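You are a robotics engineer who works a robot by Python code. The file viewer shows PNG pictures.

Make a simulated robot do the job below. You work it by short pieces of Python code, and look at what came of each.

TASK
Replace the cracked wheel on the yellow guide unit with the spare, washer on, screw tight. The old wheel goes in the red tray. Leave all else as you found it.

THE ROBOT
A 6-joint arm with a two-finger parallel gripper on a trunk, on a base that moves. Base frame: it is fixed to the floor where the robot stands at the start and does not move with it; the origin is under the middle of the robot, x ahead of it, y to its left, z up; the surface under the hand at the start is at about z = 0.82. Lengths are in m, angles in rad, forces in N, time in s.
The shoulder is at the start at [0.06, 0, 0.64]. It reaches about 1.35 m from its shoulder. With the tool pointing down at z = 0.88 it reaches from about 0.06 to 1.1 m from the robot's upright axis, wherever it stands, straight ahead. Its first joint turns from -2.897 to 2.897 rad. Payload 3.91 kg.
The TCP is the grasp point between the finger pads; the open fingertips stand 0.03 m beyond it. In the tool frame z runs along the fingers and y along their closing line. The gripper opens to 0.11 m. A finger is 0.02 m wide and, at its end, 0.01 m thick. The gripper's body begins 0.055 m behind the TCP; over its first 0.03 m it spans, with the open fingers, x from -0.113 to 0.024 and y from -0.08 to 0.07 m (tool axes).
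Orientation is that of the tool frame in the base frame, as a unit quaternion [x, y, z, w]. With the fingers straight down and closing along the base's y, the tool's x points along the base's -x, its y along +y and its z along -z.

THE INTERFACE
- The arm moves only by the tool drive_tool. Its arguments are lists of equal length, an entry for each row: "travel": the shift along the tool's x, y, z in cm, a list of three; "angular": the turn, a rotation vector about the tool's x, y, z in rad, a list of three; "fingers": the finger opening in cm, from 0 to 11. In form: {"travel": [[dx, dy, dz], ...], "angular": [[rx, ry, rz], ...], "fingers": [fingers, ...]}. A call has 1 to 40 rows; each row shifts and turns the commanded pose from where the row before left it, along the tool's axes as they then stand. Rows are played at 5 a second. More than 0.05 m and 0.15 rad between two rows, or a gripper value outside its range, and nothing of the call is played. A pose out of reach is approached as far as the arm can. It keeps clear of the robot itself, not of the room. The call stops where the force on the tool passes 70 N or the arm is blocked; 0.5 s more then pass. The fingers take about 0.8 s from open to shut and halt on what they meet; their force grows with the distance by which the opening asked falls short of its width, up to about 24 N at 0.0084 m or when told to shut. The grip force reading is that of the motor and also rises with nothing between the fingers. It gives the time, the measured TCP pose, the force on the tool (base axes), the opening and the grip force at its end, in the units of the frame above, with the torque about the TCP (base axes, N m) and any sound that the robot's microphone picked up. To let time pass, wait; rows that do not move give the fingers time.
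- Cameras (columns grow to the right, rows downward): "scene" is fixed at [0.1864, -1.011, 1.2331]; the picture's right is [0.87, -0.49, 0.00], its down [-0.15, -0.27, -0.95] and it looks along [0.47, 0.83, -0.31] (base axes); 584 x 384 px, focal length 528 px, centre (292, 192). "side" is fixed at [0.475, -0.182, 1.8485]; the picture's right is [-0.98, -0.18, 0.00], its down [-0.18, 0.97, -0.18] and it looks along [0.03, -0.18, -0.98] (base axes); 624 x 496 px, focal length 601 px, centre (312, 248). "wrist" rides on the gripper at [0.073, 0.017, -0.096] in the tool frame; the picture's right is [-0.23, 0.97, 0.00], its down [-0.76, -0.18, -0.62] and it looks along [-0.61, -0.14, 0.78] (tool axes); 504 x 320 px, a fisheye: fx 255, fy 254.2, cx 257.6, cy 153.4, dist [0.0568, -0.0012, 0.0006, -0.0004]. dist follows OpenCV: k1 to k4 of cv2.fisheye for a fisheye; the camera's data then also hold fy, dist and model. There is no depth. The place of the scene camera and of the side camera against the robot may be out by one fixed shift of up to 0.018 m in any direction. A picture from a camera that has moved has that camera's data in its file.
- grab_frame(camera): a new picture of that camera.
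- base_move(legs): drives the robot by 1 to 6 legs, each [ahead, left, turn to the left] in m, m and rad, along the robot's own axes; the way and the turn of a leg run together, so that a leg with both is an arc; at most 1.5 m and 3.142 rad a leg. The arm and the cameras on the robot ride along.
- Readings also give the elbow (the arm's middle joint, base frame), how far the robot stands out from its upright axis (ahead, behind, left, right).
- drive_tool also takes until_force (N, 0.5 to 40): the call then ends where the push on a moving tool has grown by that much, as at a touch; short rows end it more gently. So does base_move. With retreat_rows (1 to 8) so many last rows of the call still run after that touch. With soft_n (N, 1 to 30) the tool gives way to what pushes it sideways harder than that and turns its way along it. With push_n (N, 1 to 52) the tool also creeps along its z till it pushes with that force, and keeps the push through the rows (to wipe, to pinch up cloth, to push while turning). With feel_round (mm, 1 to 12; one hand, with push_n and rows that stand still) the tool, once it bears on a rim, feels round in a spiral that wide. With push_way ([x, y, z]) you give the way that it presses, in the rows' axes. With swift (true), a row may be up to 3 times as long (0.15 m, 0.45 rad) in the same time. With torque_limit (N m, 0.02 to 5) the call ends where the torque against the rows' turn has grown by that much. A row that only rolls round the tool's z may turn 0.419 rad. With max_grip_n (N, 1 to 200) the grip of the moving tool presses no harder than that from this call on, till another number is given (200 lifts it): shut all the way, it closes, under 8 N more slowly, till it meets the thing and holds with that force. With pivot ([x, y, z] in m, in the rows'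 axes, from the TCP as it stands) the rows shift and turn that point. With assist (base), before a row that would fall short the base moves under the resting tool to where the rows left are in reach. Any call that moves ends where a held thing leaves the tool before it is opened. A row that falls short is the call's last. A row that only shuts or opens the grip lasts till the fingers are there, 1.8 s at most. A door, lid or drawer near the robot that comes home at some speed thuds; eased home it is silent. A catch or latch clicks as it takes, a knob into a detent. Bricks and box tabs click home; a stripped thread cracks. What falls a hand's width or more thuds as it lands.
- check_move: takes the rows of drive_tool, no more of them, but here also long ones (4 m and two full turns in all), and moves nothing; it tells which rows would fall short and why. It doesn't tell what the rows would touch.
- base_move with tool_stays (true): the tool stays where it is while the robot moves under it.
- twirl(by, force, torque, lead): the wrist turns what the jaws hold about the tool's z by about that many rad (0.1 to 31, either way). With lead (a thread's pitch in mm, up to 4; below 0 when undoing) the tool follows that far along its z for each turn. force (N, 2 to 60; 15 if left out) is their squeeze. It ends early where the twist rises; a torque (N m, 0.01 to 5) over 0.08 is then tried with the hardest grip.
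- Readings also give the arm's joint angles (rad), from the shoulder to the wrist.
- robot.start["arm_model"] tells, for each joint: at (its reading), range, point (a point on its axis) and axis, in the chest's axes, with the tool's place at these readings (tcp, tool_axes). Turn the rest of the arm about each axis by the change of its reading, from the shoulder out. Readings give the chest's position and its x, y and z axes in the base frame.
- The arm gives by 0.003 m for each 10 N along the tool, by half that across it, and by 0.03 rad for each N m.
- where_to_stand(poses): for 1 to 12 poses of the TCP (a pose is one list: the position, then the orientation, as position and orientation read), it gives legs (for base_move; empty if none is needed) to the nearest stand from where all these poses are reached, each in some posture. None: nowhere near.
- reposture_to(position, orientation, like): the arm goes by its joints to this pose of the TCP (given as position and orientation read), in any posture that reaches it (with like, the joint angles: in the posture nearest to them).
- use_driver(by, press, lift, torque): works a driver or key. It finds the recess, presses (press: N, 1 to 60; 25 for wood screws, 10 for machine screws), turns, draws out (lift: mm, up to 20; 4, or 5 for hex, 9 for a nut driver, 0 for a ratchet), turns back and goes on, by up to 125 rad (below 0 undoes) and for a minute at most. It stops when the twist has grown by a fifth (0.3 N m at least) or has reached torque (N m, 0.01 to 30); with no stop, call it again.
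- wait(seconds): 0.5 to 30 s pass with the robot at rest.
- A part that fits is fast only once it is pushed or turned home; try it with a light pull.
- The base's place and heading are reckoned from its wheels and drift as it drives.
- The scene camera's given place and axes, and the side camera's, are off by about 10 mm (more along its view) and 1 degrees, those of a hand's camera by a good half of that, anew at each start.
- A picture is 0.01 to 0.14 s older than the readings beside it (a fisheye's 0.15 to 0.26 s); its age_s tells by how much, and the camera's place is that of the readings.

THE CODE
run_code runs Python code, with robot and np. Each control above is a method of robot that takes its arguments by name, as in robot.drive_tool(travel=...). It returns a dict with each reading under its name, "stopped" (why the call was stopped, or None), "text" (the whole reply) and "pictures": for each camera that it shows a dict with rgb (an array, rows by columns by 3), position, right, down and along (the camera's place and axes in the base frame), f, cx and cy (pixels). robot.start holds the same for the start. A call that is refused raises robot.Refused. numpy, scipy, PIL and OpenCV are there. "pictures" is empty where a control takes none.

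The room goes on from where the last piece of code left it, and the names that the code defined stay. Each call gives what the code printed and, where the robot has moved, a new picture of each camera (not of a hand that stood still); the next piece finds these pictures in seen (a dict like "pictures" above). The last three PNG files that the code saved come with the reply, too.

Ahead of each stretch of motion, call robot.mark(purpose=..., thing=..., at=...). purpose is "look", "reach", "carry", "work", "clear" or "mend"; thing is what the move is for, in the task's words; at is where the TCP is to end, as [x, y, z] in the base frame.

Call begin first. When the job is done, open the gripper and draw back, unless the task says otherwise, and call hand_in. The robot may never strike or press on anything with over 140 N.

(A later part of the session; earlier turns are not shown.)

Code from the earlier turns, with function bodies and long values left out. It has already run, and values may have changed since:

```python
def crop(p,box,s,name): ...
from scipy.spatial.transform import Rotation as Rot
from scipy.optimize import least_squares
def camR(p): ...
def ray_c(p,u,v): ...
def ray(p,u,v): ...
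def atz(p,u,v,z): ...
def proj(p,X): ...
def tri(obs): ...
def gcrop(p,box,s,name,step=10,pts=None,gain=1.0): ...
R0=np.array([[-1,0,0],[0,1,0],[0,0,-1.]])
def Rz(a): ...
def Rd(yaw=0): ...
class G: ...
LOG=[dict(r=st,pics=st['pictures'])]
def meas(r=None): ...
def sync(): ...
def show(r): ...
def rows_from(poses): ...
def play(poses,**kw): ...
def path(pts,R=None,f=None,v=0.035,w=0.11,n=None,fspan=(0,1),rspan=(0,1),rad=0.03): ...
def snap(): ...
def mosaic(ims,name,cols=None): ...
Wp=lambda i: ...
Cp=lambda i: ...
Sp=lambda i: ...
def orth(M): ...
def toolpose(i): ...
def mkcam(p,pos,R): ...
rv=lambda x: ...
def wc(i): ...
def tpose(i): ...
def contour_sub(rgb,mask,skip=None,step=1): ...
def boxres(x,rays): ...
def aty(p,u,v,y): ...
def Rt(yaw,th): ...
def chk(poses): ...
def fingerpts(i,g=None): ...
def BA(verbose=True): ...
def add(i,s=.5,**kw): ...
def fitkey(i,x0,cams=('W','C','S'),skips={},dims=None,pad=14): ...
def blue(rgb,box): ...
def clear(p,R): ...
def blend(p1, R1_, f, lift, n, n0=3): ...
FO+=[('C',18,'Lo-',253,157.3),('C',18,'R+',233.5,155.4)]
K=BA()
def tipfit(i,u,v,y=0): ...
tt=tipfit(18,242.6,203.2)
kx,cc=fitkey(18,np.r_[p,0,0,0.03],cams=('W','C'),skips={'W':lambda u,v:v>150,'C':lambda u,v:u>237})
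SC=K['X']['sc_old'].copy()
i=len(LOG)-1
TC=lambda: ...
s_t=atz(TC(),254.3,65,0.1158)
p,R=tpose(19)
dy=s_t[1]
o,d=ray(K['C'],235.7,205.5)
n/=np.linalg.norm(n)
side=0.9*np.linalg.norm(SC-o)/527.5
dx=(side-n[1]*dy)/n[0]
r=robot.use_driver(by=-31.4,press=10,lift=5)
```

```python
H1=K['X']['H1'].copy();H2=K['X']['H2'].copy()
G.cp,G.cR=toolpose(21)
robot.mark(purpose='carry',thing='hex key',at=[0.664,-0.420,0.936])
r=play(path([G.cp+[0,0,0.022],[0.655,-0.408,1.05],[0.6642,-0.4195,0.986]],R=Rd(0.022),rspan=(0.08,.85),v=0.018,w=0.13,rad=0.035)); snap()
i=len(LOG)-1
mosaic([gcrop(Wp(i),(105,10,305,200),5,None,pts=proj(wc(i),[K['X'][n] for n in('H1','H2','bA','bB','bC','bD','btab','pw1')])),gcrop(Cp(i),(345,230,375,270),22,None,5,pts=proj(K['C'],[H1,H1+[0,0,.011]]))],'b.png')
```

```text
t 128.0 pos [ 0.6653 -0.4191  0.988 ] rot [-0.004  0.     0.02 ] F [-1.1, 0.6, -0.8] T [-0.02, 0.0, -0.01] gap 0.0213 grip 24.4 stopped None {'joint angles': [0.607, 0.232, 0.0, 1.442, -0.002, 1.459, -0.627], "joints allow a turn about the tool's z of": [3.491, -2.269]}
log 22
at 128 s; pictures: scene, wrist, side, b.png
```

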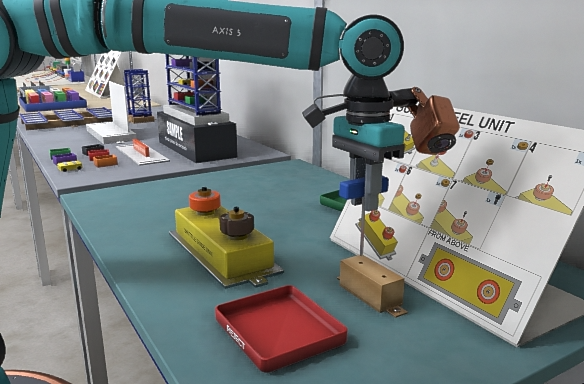

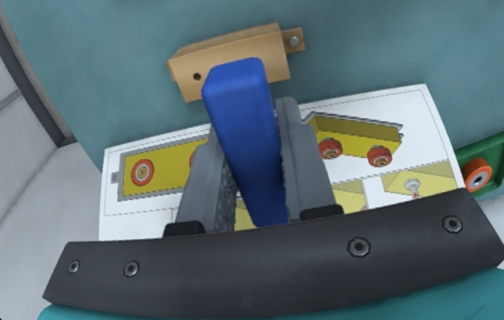

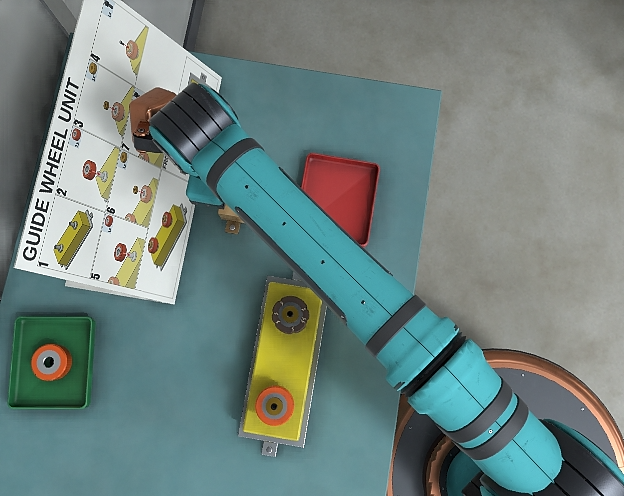

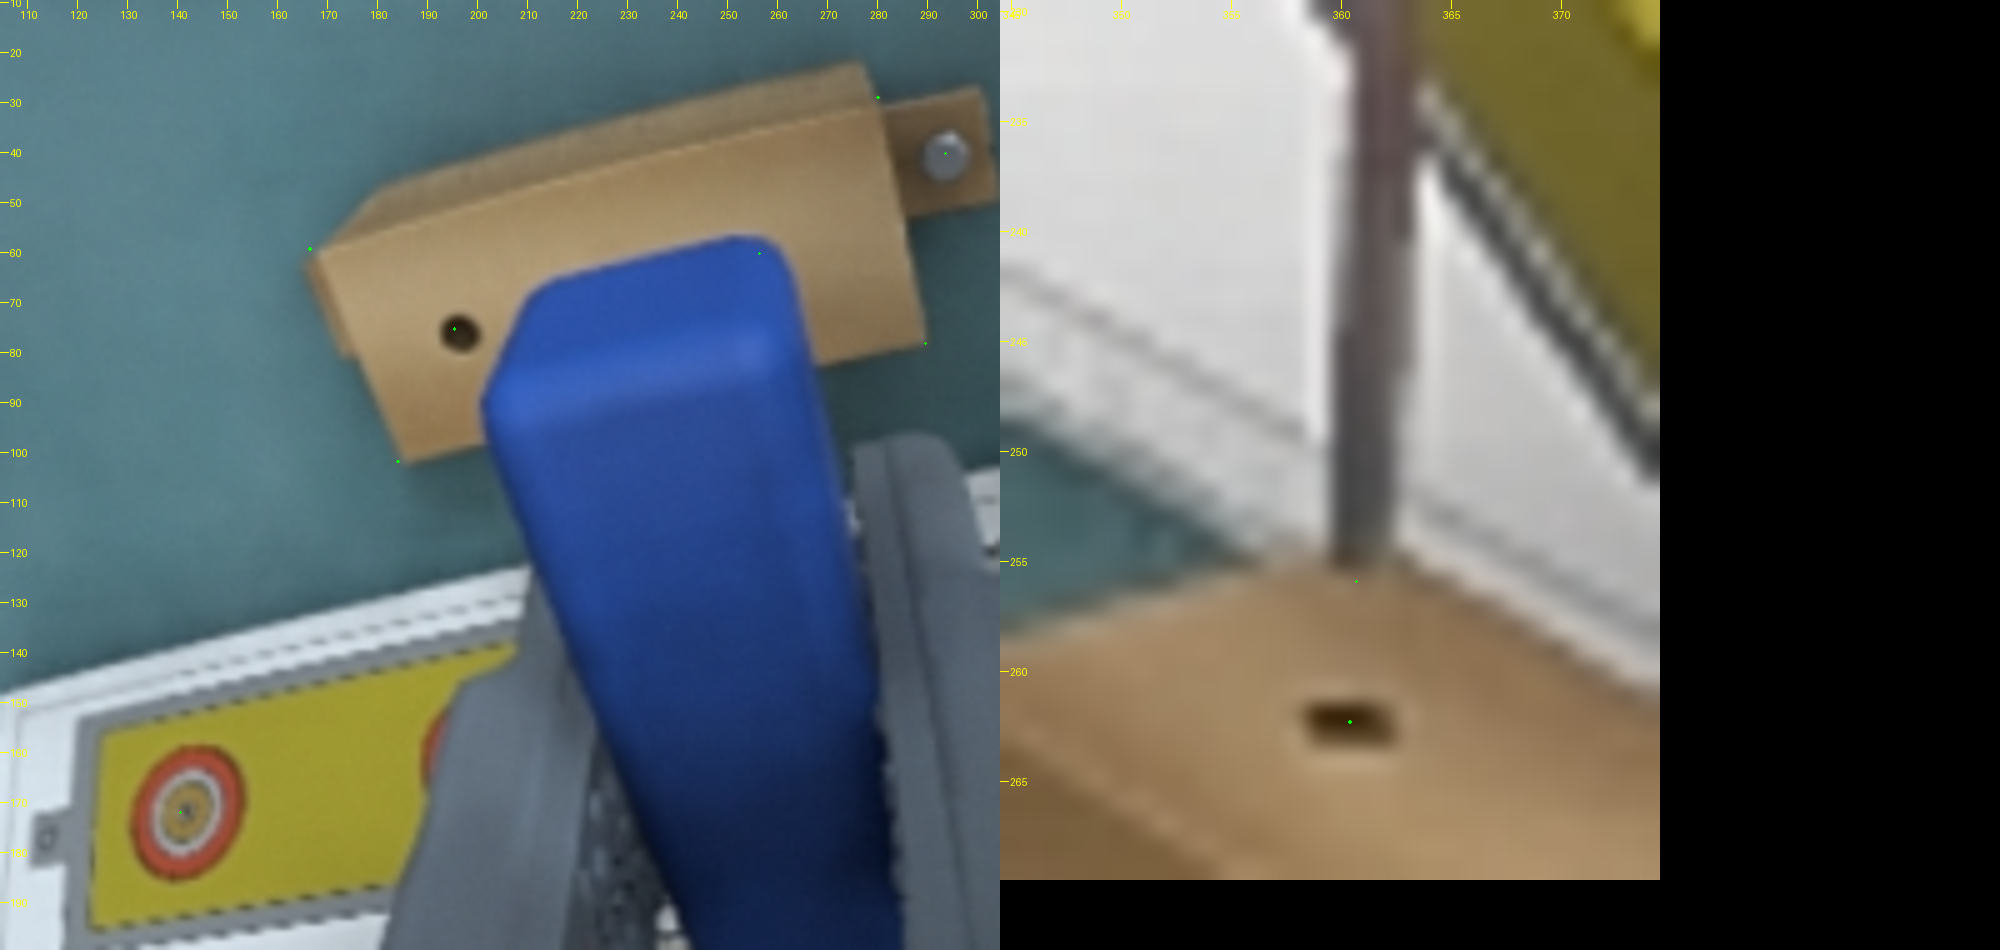

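```python
def pnp(i,**kw):
    p0,R0_=toolpose(i);X=np.array([K['X'][n] for n in kw]);U=np.array(list(kw.values()))
    sg=np.array([.0006]*3+[.003,.003,.008])
    def cam(x): p,R=p0+x[:3],R0_@rv(x[3:]);return p,R,mkcam(Wp(i),p+R@K['mt'],R@K['mr'])
    s=least_squares(lambda x:np.r_[x/sg,((proj(cam(x)[2],X)-U)/.5).ravel()],np.zeros(6),x_scale=.001)
    p,R,c=cam(s.x);K['T'][i]=(p,R);K[i]=c;print('pnp',s.x,'res',np.abs(s.fun[6:]).max()*.5,'pose',p,Rot.from_matrix(R@R0.T).as_rotvec());return p,R
p,R=pnp(22,H2=(196.5,76.2),bA=(167.3,60.5),bB=(185,102.4),bC=(280.6,30.6),bD=(289.7,78.4),btab=(293.7,40.9),pw1=(141.8,171.9),pt1=(113.8,177.2))
tt=tipfit(22,361,255);tw=p+R@tt;print(tt,tw,H1-tw)
d=H1-tw;assert np.abs(d[:2]).max()<.003
q=G.cp+[d[0],d[1],0]
r=play(path([q+[0,0,-0.007],q+[0,0,d[2]-0.040]],v=0.005,rad=0.002),until_force=4)
```

```text
pnp [-0.0009  0.      0.0006  0.0019  0.0008  0.0024] res 0.6665127470859815 pose [ 0.6644 -0.4196  0.9881] [-0.0046  0.001   0.0173]
[0.0009 0.     0.1116] [ 0.6634 -0.4202  0.8765] [-0.0002  0.0004 -0.0127]
t 131.0 pos [ 0.6646 -0.4196  0.9341] rot [-0.004  0.     0.02 ] F [0.6, -0.1, -0.9] T [0.0, -0.02, 0.01] gap 0.0213 grip 23.6 stopped None {'joint angles': [0.607, 0.237, 0.0, 1.531, -0.002, 1.365, -0.627], "joints allow a turn about the tool's z of": [3.491, -2.269]}
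at 131 s; pictures: scene, wrist, side
```

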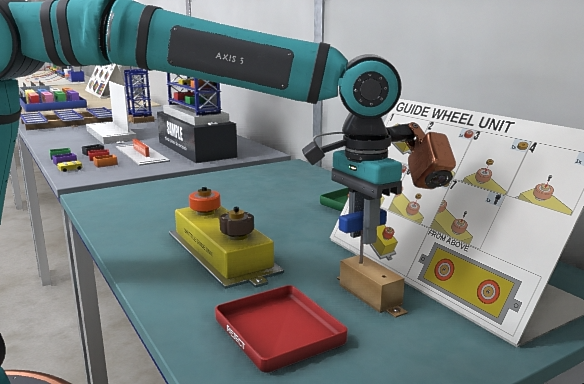

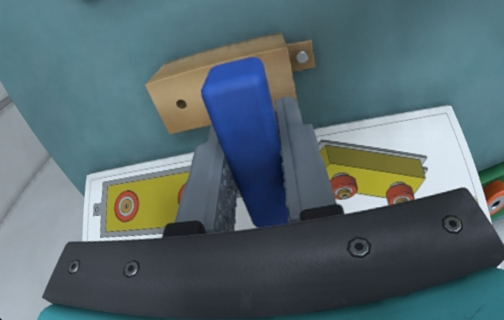

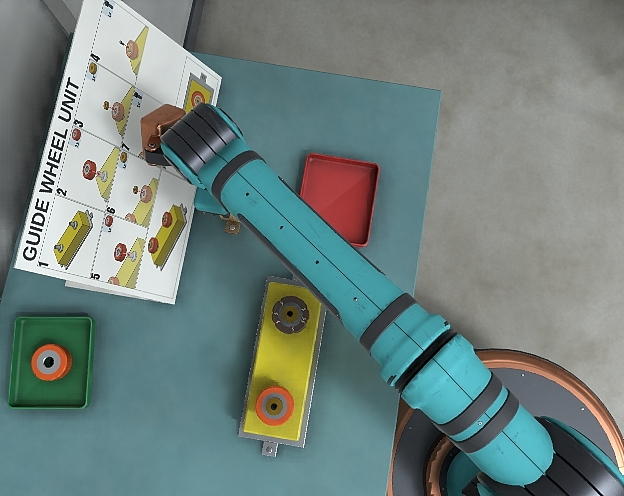

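```python
robot.mark(purpose='clear',thing='hex key',at=(G.cp+[0,0,.07]).tolist())
a=[(G.cp,G.cR,2.6),(G.cp,G.cR,4.0),(G.cp,G.cR,4.5)];G.f=4.5
tgt=np.array([SC[0],SC[1],0.968])
b=path([G.cp+[0,0,0.085],tgt+[0.01,-0.012,0.025],tgt],R=Rd(0.0),f=2.2,fspan=(0.5,.95),rspan=(0.3,1),rad=0.03,v=0.028)
r=play(a)
robot.mark(purpose='reach',thing='screw of the cracked wheel',at=[SC[0],SC[1],0.951])
r=play(b); snap()
i=len(LOG)-1
gcrop(Wp(i),(150,20,504,220),4,'a.png',pts=proj(wc(i),[SC+[0,0,.0017],K['X']['sc_good'],K['X']['utab']]),gain=1.4)
gcrop(Cp(i),(212,175,262,225),18,'b.png',5,gain=1.4,pts=proj(K['C'],fingerpts(i)))
```

```text
t 132.2 pos [ 0.6645 -0.4196  0.9342] rot [0.    0.002 0.018] F [-0.8, 0.1, 1.3] T [-0.02, -0.01, 0.0] gap 0.0453 grip 0.0 stopped None {'mean force': [-0.07, 0.01, -0.2], 'joint angles': [0.607, 0.239, 0.0, 1.529, -0.002, 1.368, -0.627], "joints allow a turn about the tool's z of": [3.491, -2.269]}
t 135.4 pos [ 0.5282 -0.2486  0.968 ] rot [ 0.    -0.004  0.002] F [-0.1, 1.3, -0.3] T [0.02, 0.04, 0.03] gap 0.0212 grip 0.2 stopped None {'joint angles': [0.489, -0.11, 0.0, 1.874, 0.002, 1.372, -0.492], "joints allow a turn about the tool's z of": [3.491, -2.443]}
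log 23
at 135 s; pictures: scene, wrist, side, a.png, b.png
```

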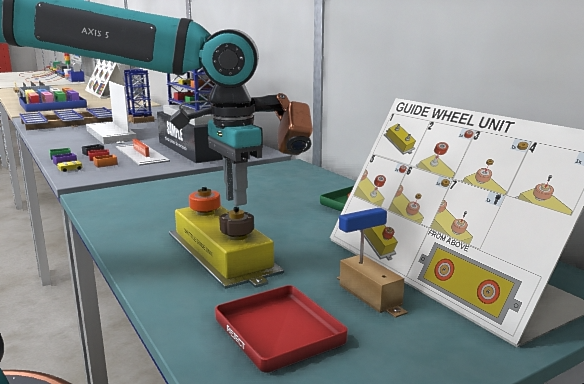

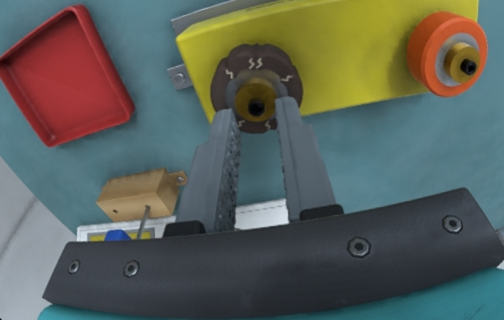

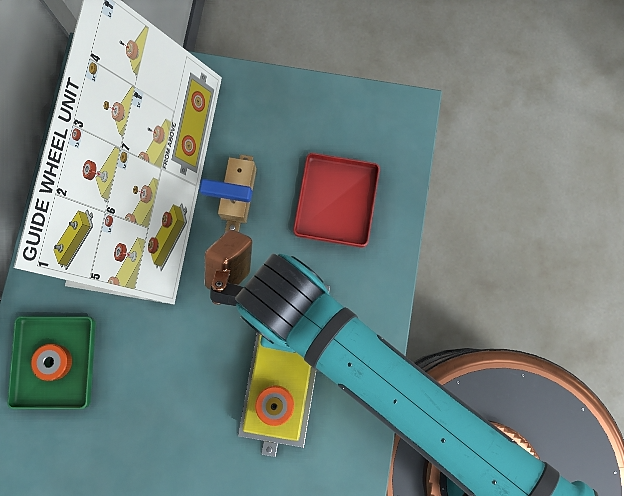

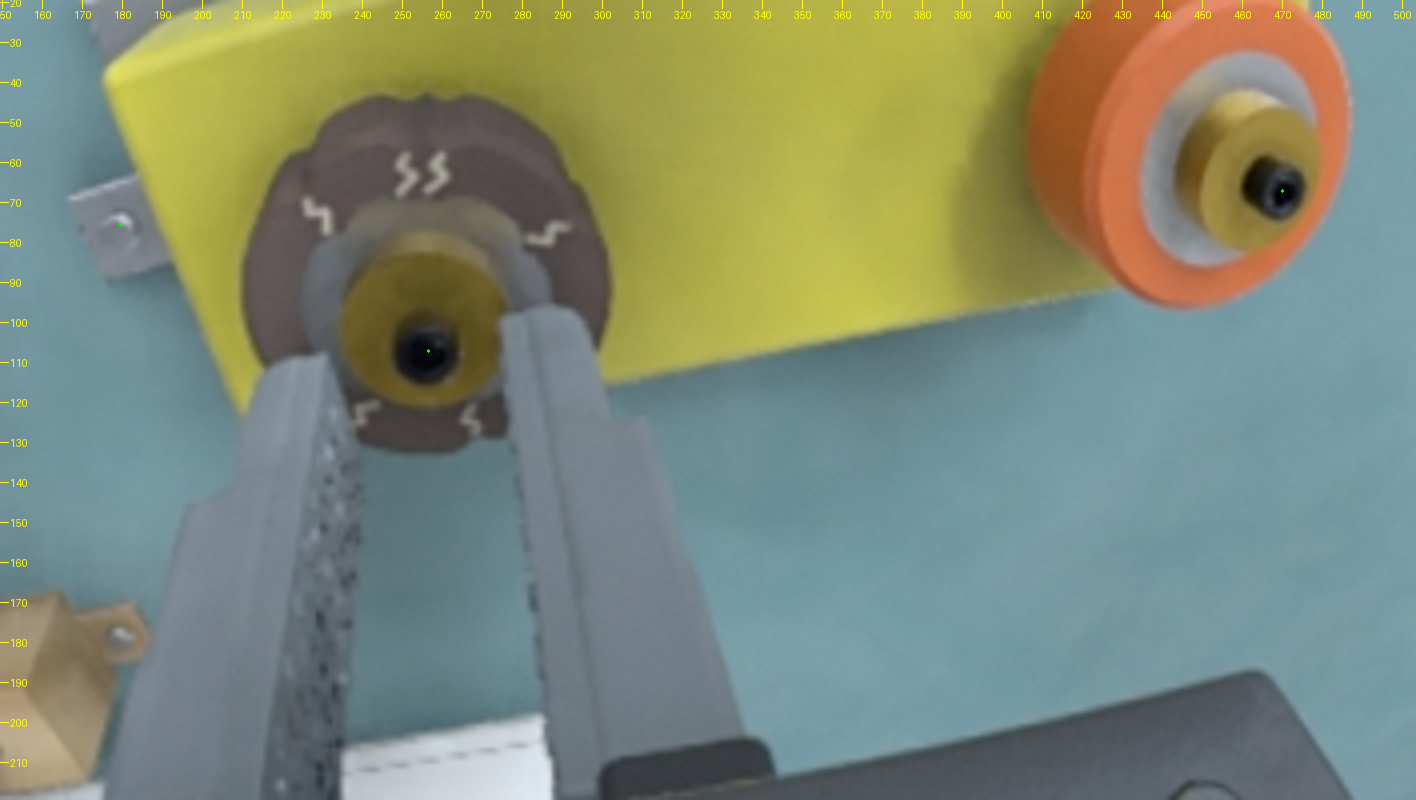

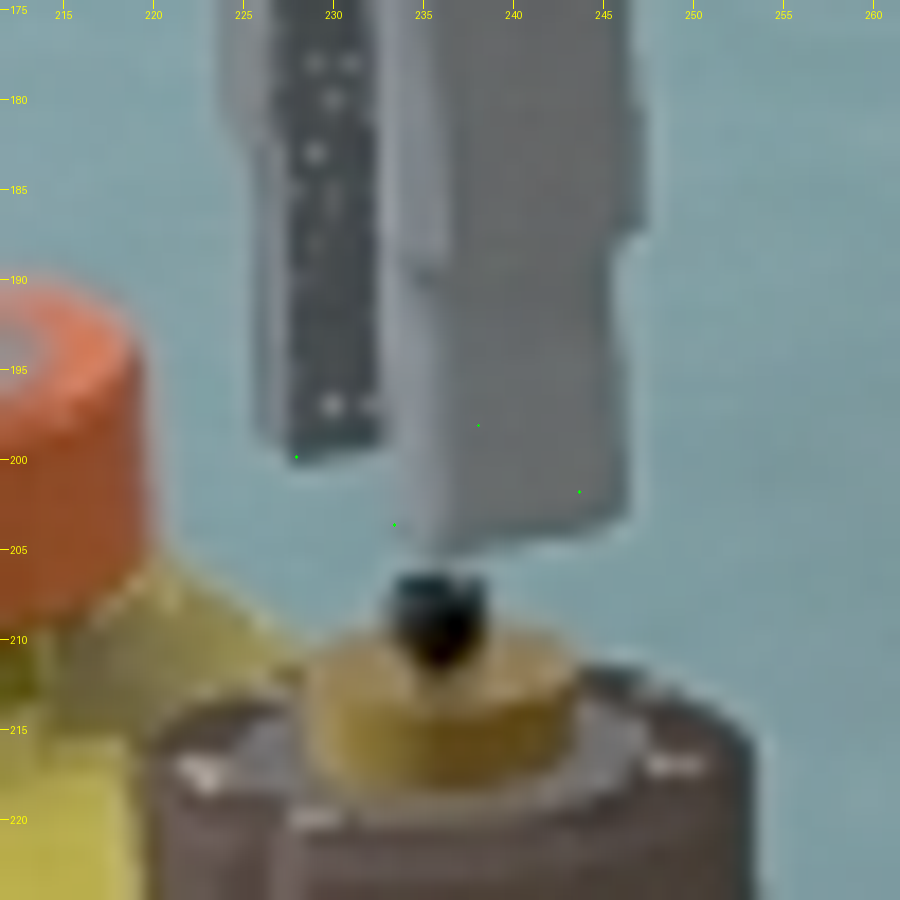

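```python
K['X']['sc_up']=SC+[0,0,.0017]
p,R=pnp(23,sc_up=(256.2,108.2),sc_good=(469.6,67.2),utab=(178.7,77.6),btab=(179.5,178.7))
print(G.cp-p)
G.cp,G.cR=p,R
r=play(path([SC[0],SC[1],0.9514],R=Rd(0),f=1.8,v=0.006),until_force=3); snap()
i=len(LOG)-1
mosaic([gcrop(Wp(i),(220,80,300,160),10,None,5,gain=1.8,pts=proj(TC(),[0,0,0.9514-0.9266])),gcrop(Cp(i),(215,185,255,225),20,None,5,gain=1.5,pts=proj(K['C'],fingerpts(i)))],'b.png')
```

```text
pnp [-0.0005  0.0004 -0.0001 -0.001  -0.0014  0.0039] res 0.9450045672882084 pose [ 0.5278 -0.2478  0.9683] [ 0.0018 -0.0047 -0.002 ]
[-0.0001 -0.0002 -0.0003]
t 137.1 pos [ 0.527  -0.2461  0.9514] rot [-0.002  0.002  0.004] F [-0.3, 0.4, 0.6] T [0.0, -0.02, 0.03] gap 0.0183 grip 0.0 stopped None {'joint angles': [0.485, -0.106, 0.0, 1.901, -0.007, 1.344, -0.487], "joints allow a turn about the tool's z of": [3.491, -2.443]}
log 24
at 137 s; pictures: scene, wrist, side, b.png
```

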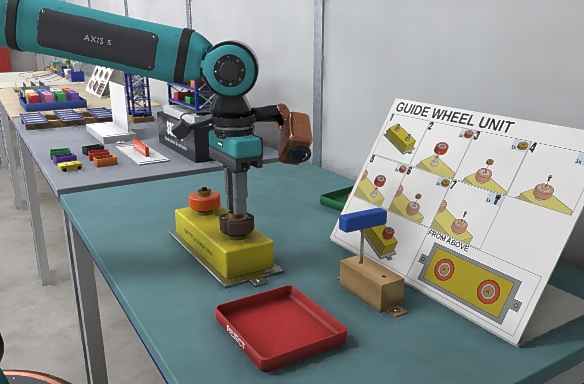

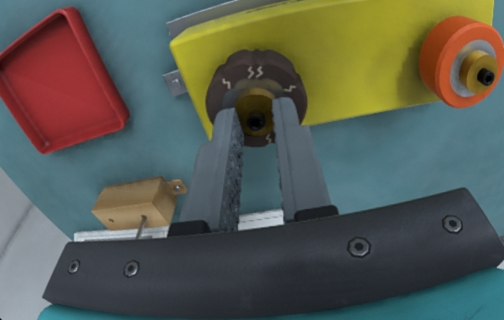

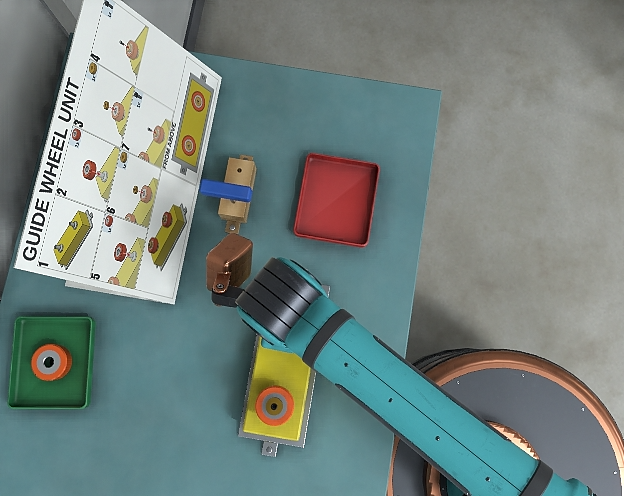

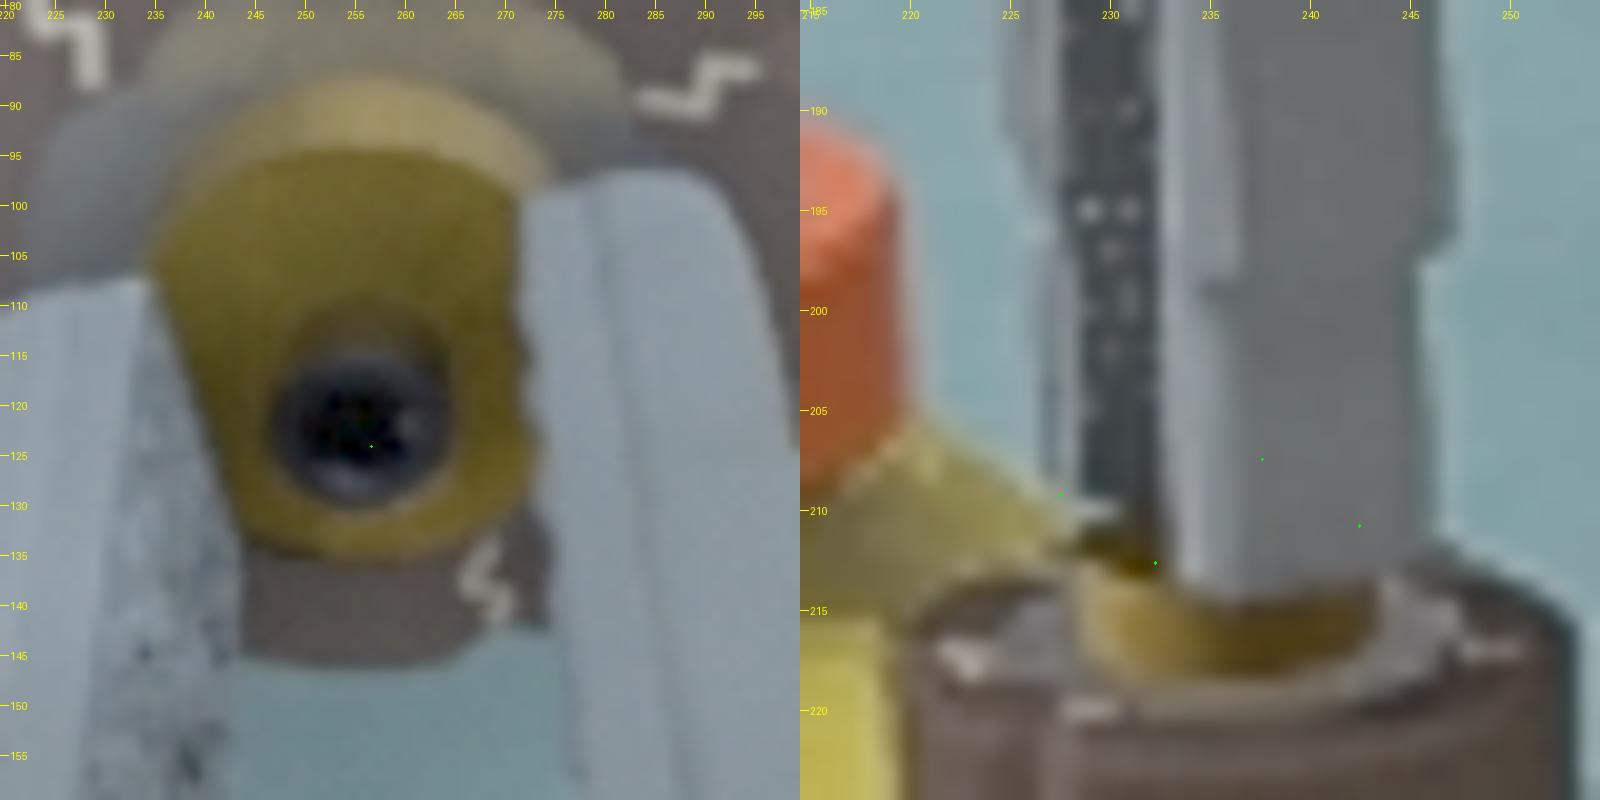

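```python
robot.mark(purpose='work',thing='screw of the cracked wheel',at=[SC[0],SC[1],0.956])
r=robot.twirl(by=-31,force=15,lead=-0.8);G.last=r;sync();print(r['text']);snap()
i=len(LOG)-1
mosaic([gcrop(Wp(i),(220,80,300,160),10,None,5,gain=1.8,pts=proj(TC(),[0,0,0.9514-0.9266])),gcrop(Cp(i),(215,185,255,225),20,None,5,gain=1.5,pts=proj(K['C'],fingerpts(i)))],'b.png')
```

```text
time_s: 186.8
position: [0.5272, -0.2478, 0.9592]
orientation: [0.868, -0.496, -0.001, -0.002]
force: [-0.1, 0.5, -0.5]
torque: [-0.02, 0.01, -0.02]
finger_gap: 0.0089
grip_force: 15.2
joint angles: [0.49, -0.11, 0.0, 1.888, 0.003, 1.36, -2.594]
elbow: [0.0421, 0.0105, 1.2327]
robot x, y, heading: [-0.0015, 0.0004, 0.003]
stands out: [0.589, 0.305, 0.305, 0.345]
chest position: [0.0624, -0.0009, 0.64]
chest axes: [[1.0, 0.0, -0.0023], [0.0, 1.0, 0.0007], [0.0023, -0.0007, 1.0]]
fingers rolled: -20.944
strokes: 8
stopped: it has come off its thread and is still held
log 25
at 187 s; pictures: scene, wrist, side, b.png
```

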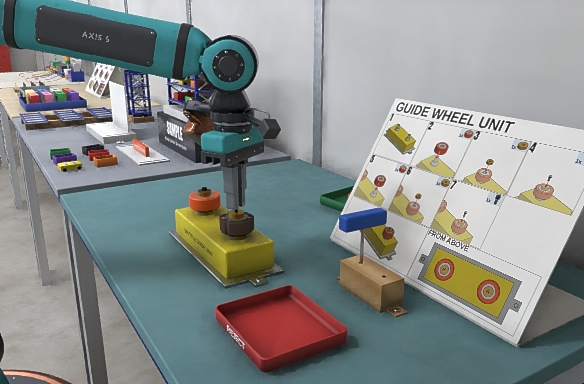

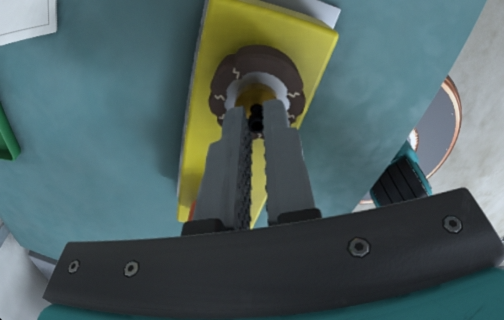

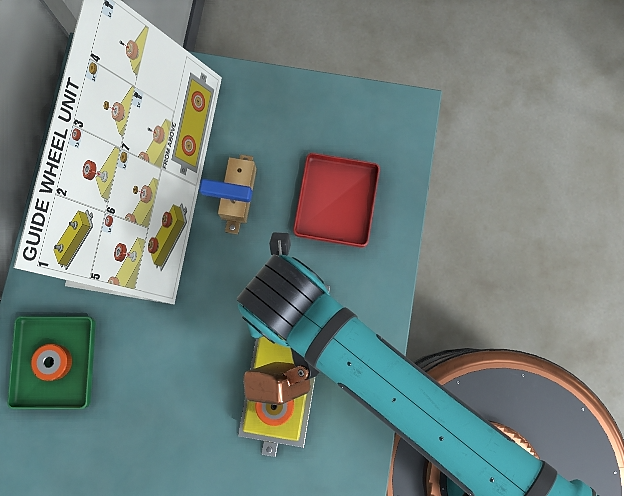

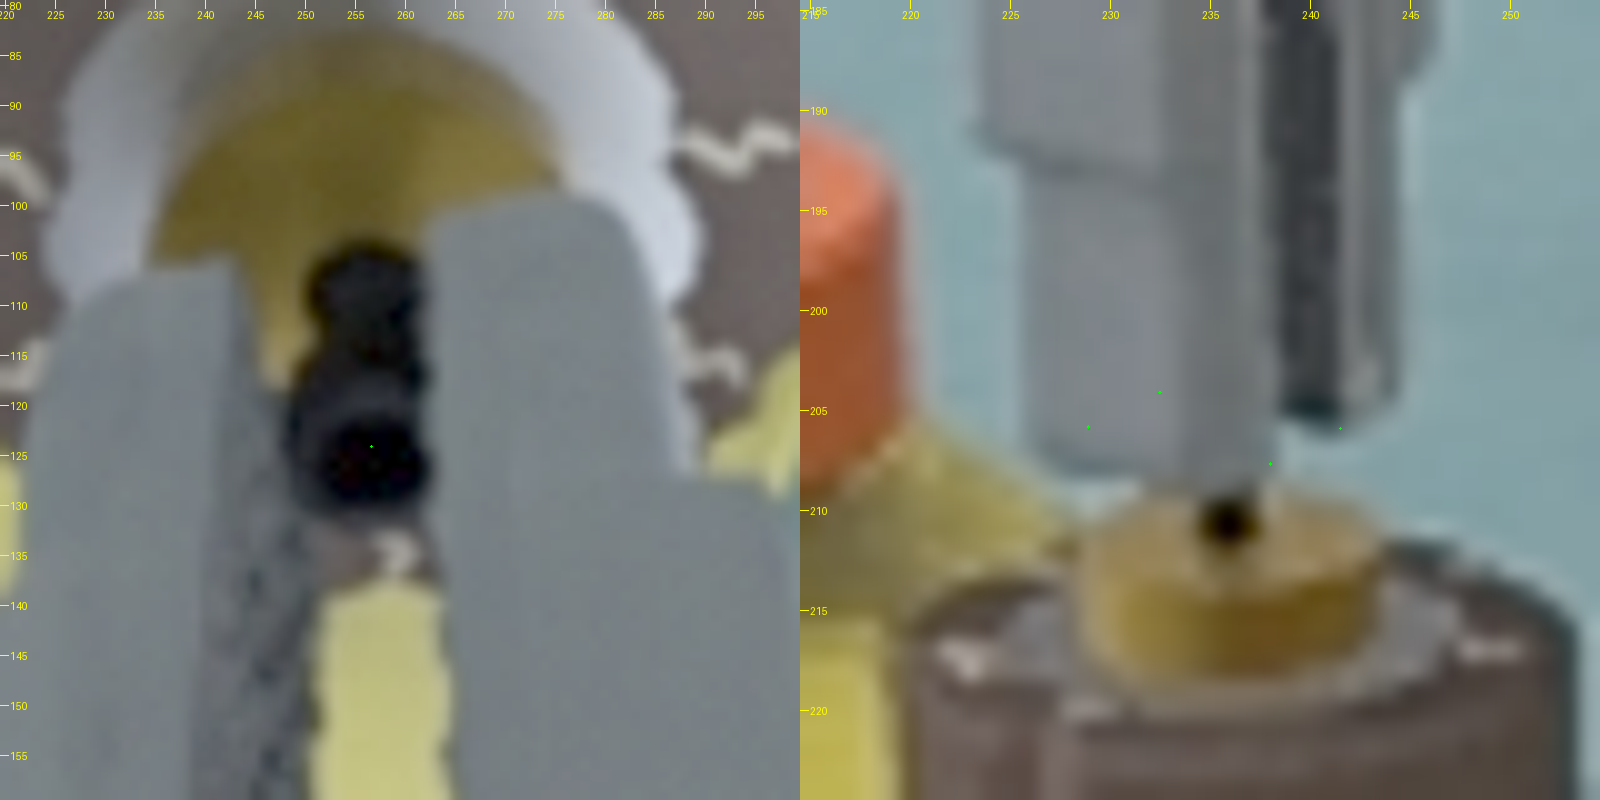

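```python
G.cp,G.cR=toolpose(25);G.f=0.35
yaw=lambda R:float(np.arctan2((R@R0.T)[1,0],(R@R0.T)[0,0]))
print(G.cp,yaw(G.cR)); SOUT=(G.cp.copy(),G.cR.copy())
robot.mark(purpose='reach',thing='washer',at=[SC[0],SC[1],0.943])
q=G.cp.copy();Rw=Rd(yaw(G.cR))
ps=[(q+[0,0,-0.0012],Rw,.35),(q+[0,0,-0.0025],Rw,.35),(q+[0,0,-0.003],Rw,.35),(q+[0,0,-0.003],Rw,1.6),(q+[0,0,-0.003],Rw,3.2),(q+[0,0,-0.003],Rw,4),(q+[0,0,-0.004],Rw,4)]
ps+=[(np.r_[q[:2],z],Rw,4) for z in (0.953,0.9495,0.946,0.9438,0.9428)]
r=play(ps,max_grip_n=200);snap()
i=len(LOG)-1
mosaic([gcrop(Wp(i),(210,80,310,170),9,None,5,gain=1.8,pts=proj(TC(),[0,0,0.9428-0.9194])),gcrop(Cp(i),(215,185,260,230),18,None,5,gain=1.5,pts=proj(K['C'],fingerpts(i)))],'b.png')
```

```text
[ 0.5274 -0.2476  0.9595] 2.1034036996692356
t 189.8 pos [ 0.5255 -0.2496  0.9417] rot [-0.0048 -0.0048  2.1033] F [-0.1, -0.1, -0.8] T [0.0, 0.01, 0.03] gap 0.0398 grip 0.1 stopped None {'joint angles': [0.492, -0.106, 0.0, 1.916, 0.003, 1.325, -2.595], "joints allow a turn about the tool's z of": [5.585, -0.349]}
log 26
at 190 s; pictures: scene, wrist, side, b.png
```

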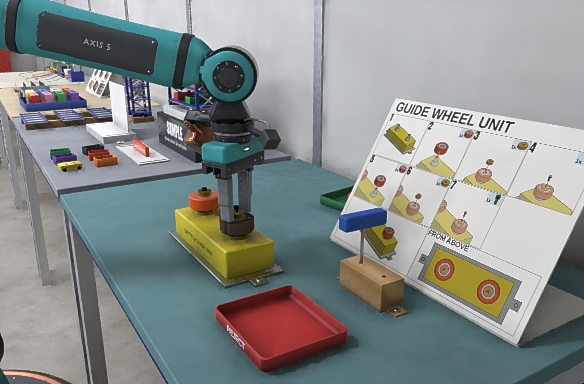

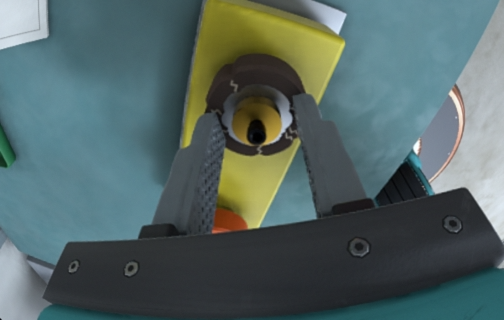

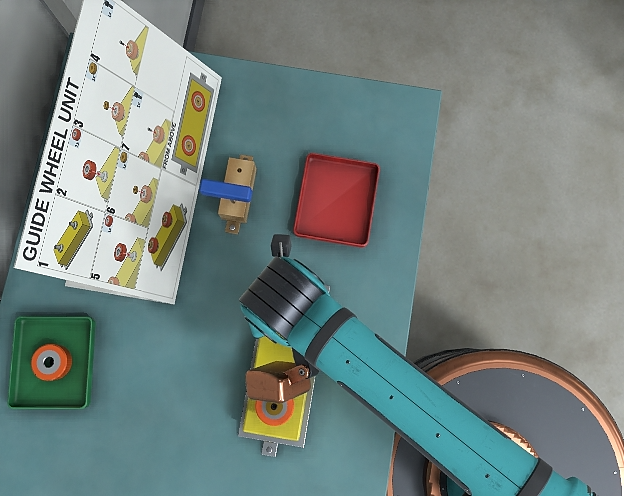

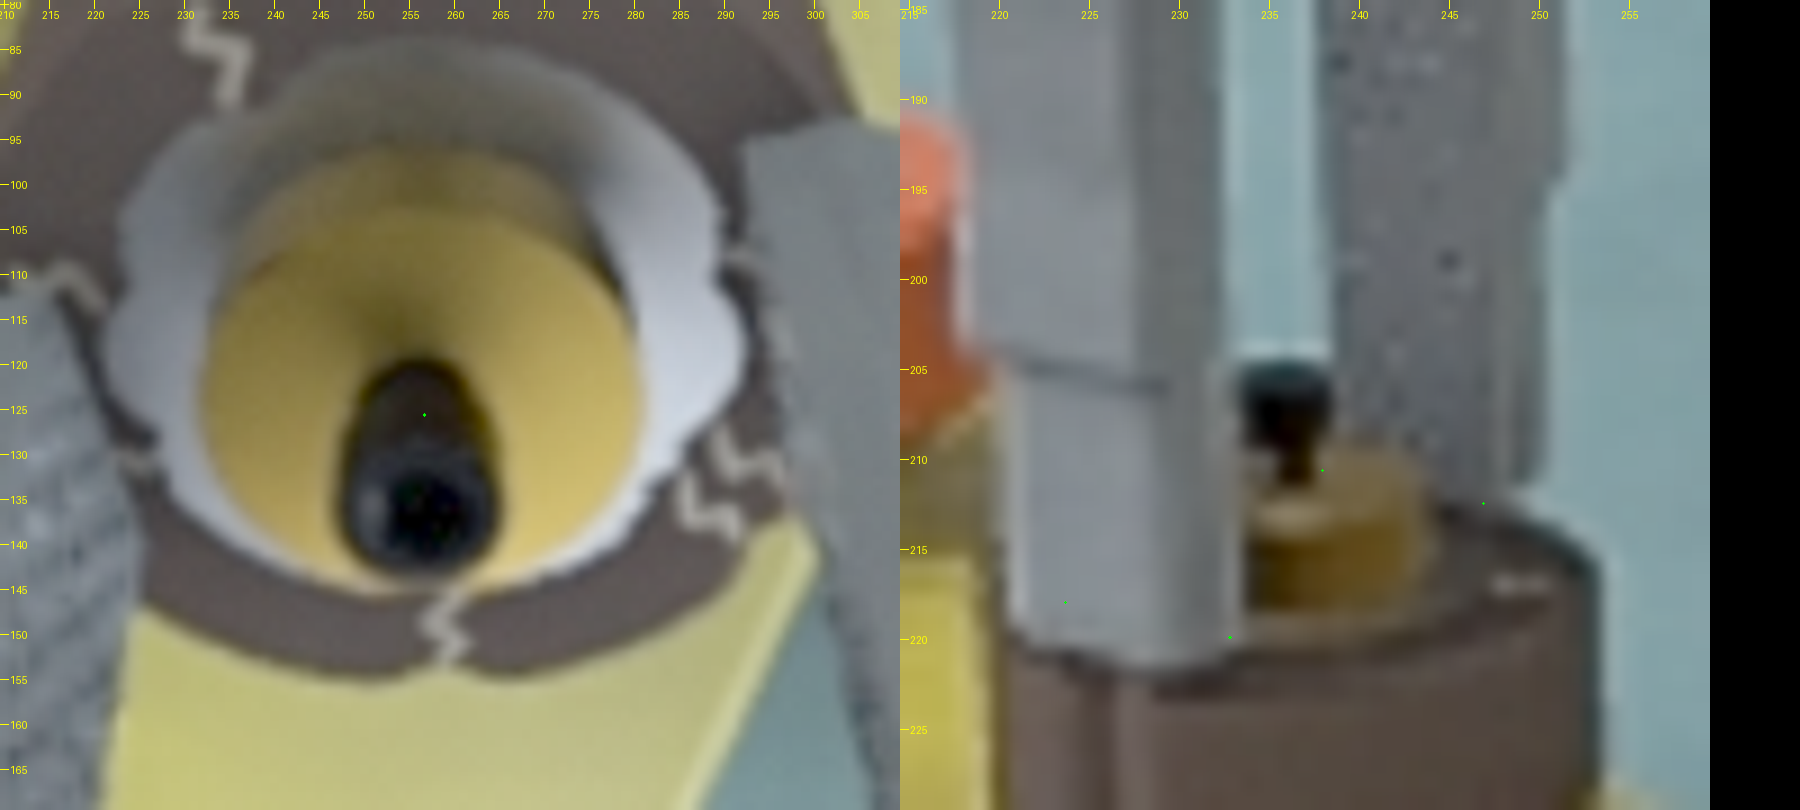

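```python
r=play([(G.cp,G.cR,3.0),(G.cp,G.cR,2.2),(G.cp,G.cR,0),(G.cp,G.cR,0)],max_grip_n=15);snap()
WG=(G.cp.copy(),G.cR.copy(),len(LOG)-1)
robot.mark(purpose='carry',thing='washer with the screw',at=[0.65,-0.19,0.851])
r=play(path(G.cp+[0,0,0.025],v=0.005),until_force=5);snap()
i=len(LOG)-1
mosaic([gcrop(Wp(i),(210,60,310,170),8,None,5,gain=1.8,pts=proj(TC(),[0,0,0.9428-0.9194])),gcrop(Cp(i),(215,180,260,230),18,None,5,gain=1.5,pts=proj(K['C'],fingerpts(i)))],'b.png')
```

```text
t 191.4 pos [ 0.5257 -0.2501  0.9412] rot [-0.0024 -0.0048  2.1033] F [0.2, -0.6, 1.3] T [0.02, -0.02, -0.01] gap 0.0252 grip 13.5 stopped None {'mean force': [0.24, 0.2, 0.38], 'joint angles': [0.492, -0.103, 0.0, 1.915, 0.003, 1.328, -2.597], "joints allow a turn about the tool's z of": [5.585, -0.349]}
log 27
t 192.8 pos [ 0.5281 -0.2501  0.9471] rot [-0.0024 -0.0048  2.1033] F [0.0, 0.9, -0.9] T [0.01, -0.05, 0.03] gap 0.0252 grip 13.8 stopped stopped in row 4: the force on the tool changed by as much as was asked; the commanded pose now lies on the row's line, as far along as the tool got {'joint angles': [0.492, -0.106, 0.0, 1.908, 0.003, 1.337, -2.595], "joints allow a turn about the tool's z of": [5.585, -0.349], 'stopped in row 4': "the force on the tool changed by as much as was asked; the commanded pose now lies on the row's line, as far along as the tool got"}
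log 28
at 193 s; pictures: scene, wrist, side, b.png
```

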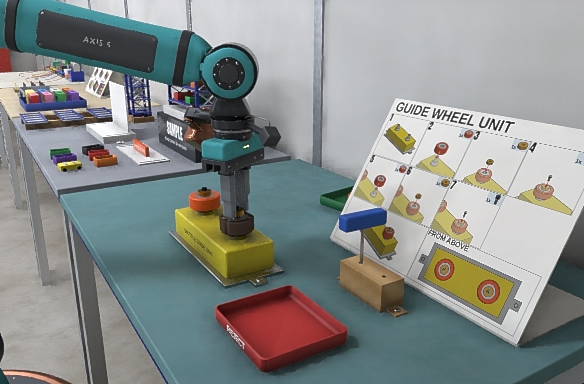

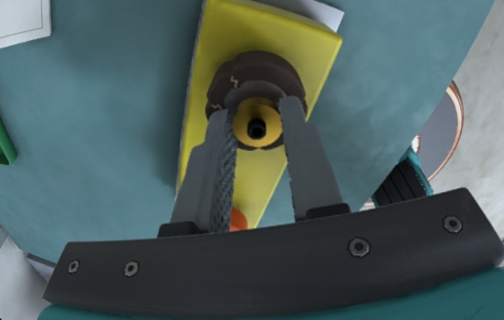

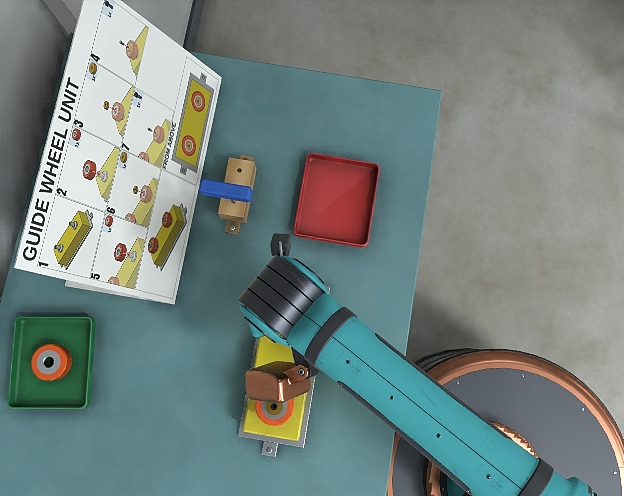

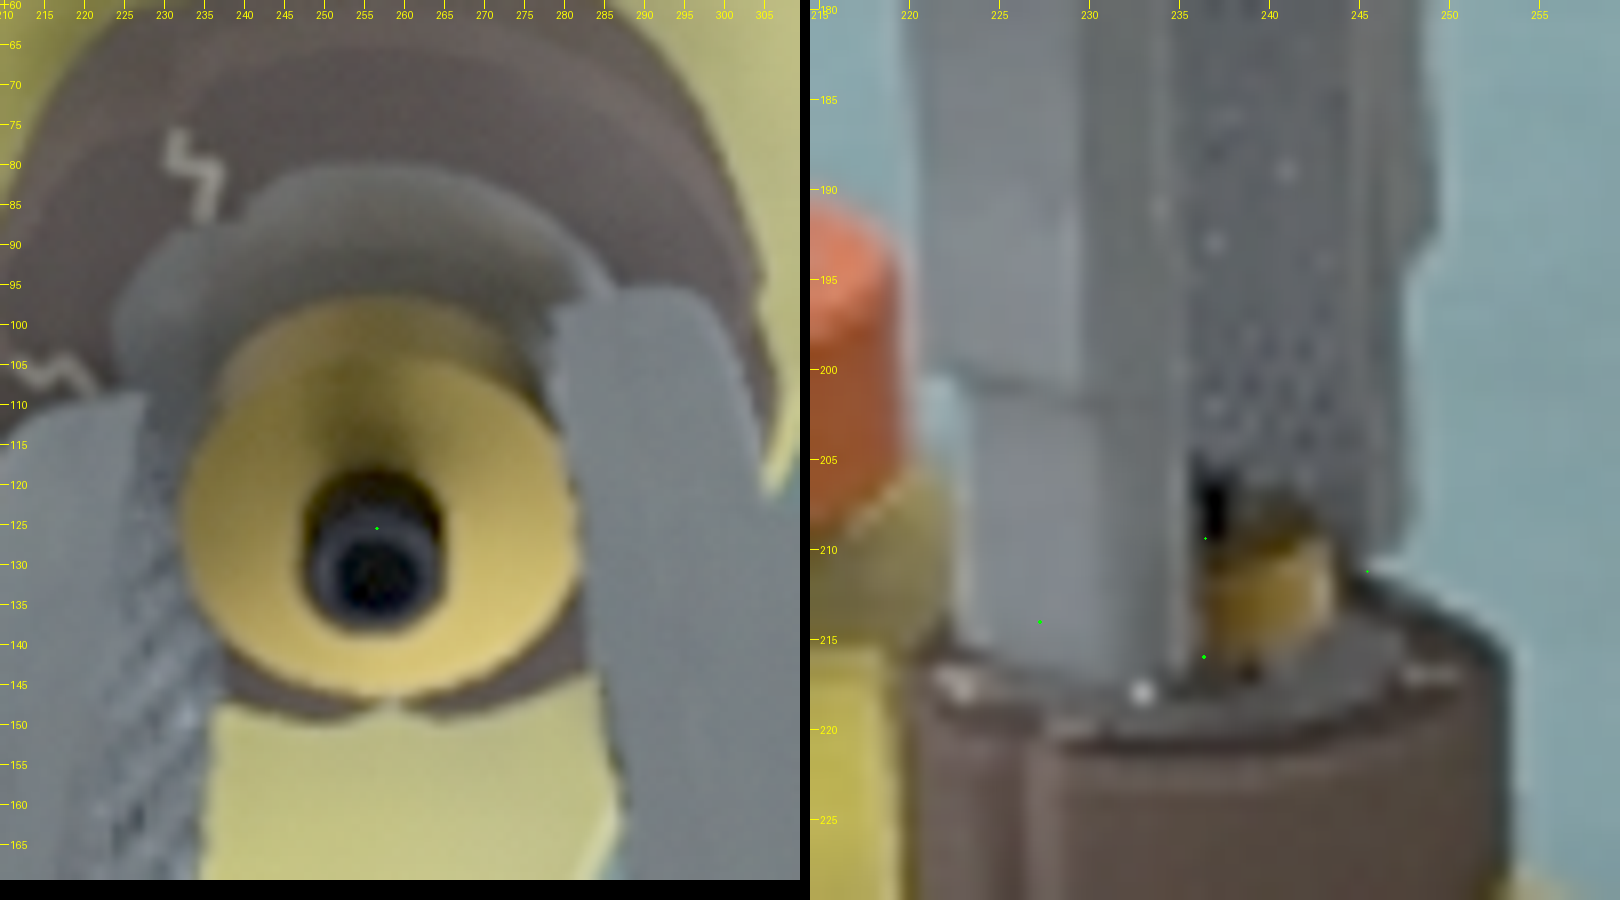

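```python
robot.mark(purpose='mend',thing='screw of the cracked wheel',at=[SC[0],SC[1],0.9545])
G.cp,G.cR=toolpose(28); q=G.cp+[0,0,-0.0052]; print(G.cp)
a=[(G.cp+[0,0,-0.002],G.cR,0),(G.cp+[0,0,-0.004],G.cR,0),(q,G.cR,0),(q,G.cR,2.8),(q,G.cR,3.4)]
c0=(G.cp,G.cR);G.cp=q;G.f=3.4
top=np.array([0.5273,-0.2485,0.9543])
b=blend(top,Rd(-0.45),1.9,[0,0,0.0125],19,n0=2);G.cp,G.cR=c0
r=play(a+b,max_grip_n=200);snap()
i=len(LOG)-1
mosaic([gcrop(Wp(i),(220,80,300,160),10,None,5,gain=1.8,pts=proj(TC(),[0,0,0.9543-0.9296])),gcrop(Cp(i),(215,185,255,225),20,None,5,gain=1.5,pts=proj(K['C'],fingerpts(i)))],'b.png')
```

```text
[ 0.5283 -0.2494  0.9477]
t 198.7 pos [ 0.5263 -0.2474  0.9537] rot [ 0.002   0.004  -0.4438] F [-0.1, 0.4, 0.6] T [-0.01, 0.0, 0.0] gap 0.0189 grip 0.1 stopped None {'joint angles': [0.489, -0.108, 0.0, 1.895, 0.002, 1.356, -0.045], "joints allow a turn about the tool's z of": [2.967, -2.967]}
log 29
at 199 s; pictures: scene, wrist, side, b.png
```

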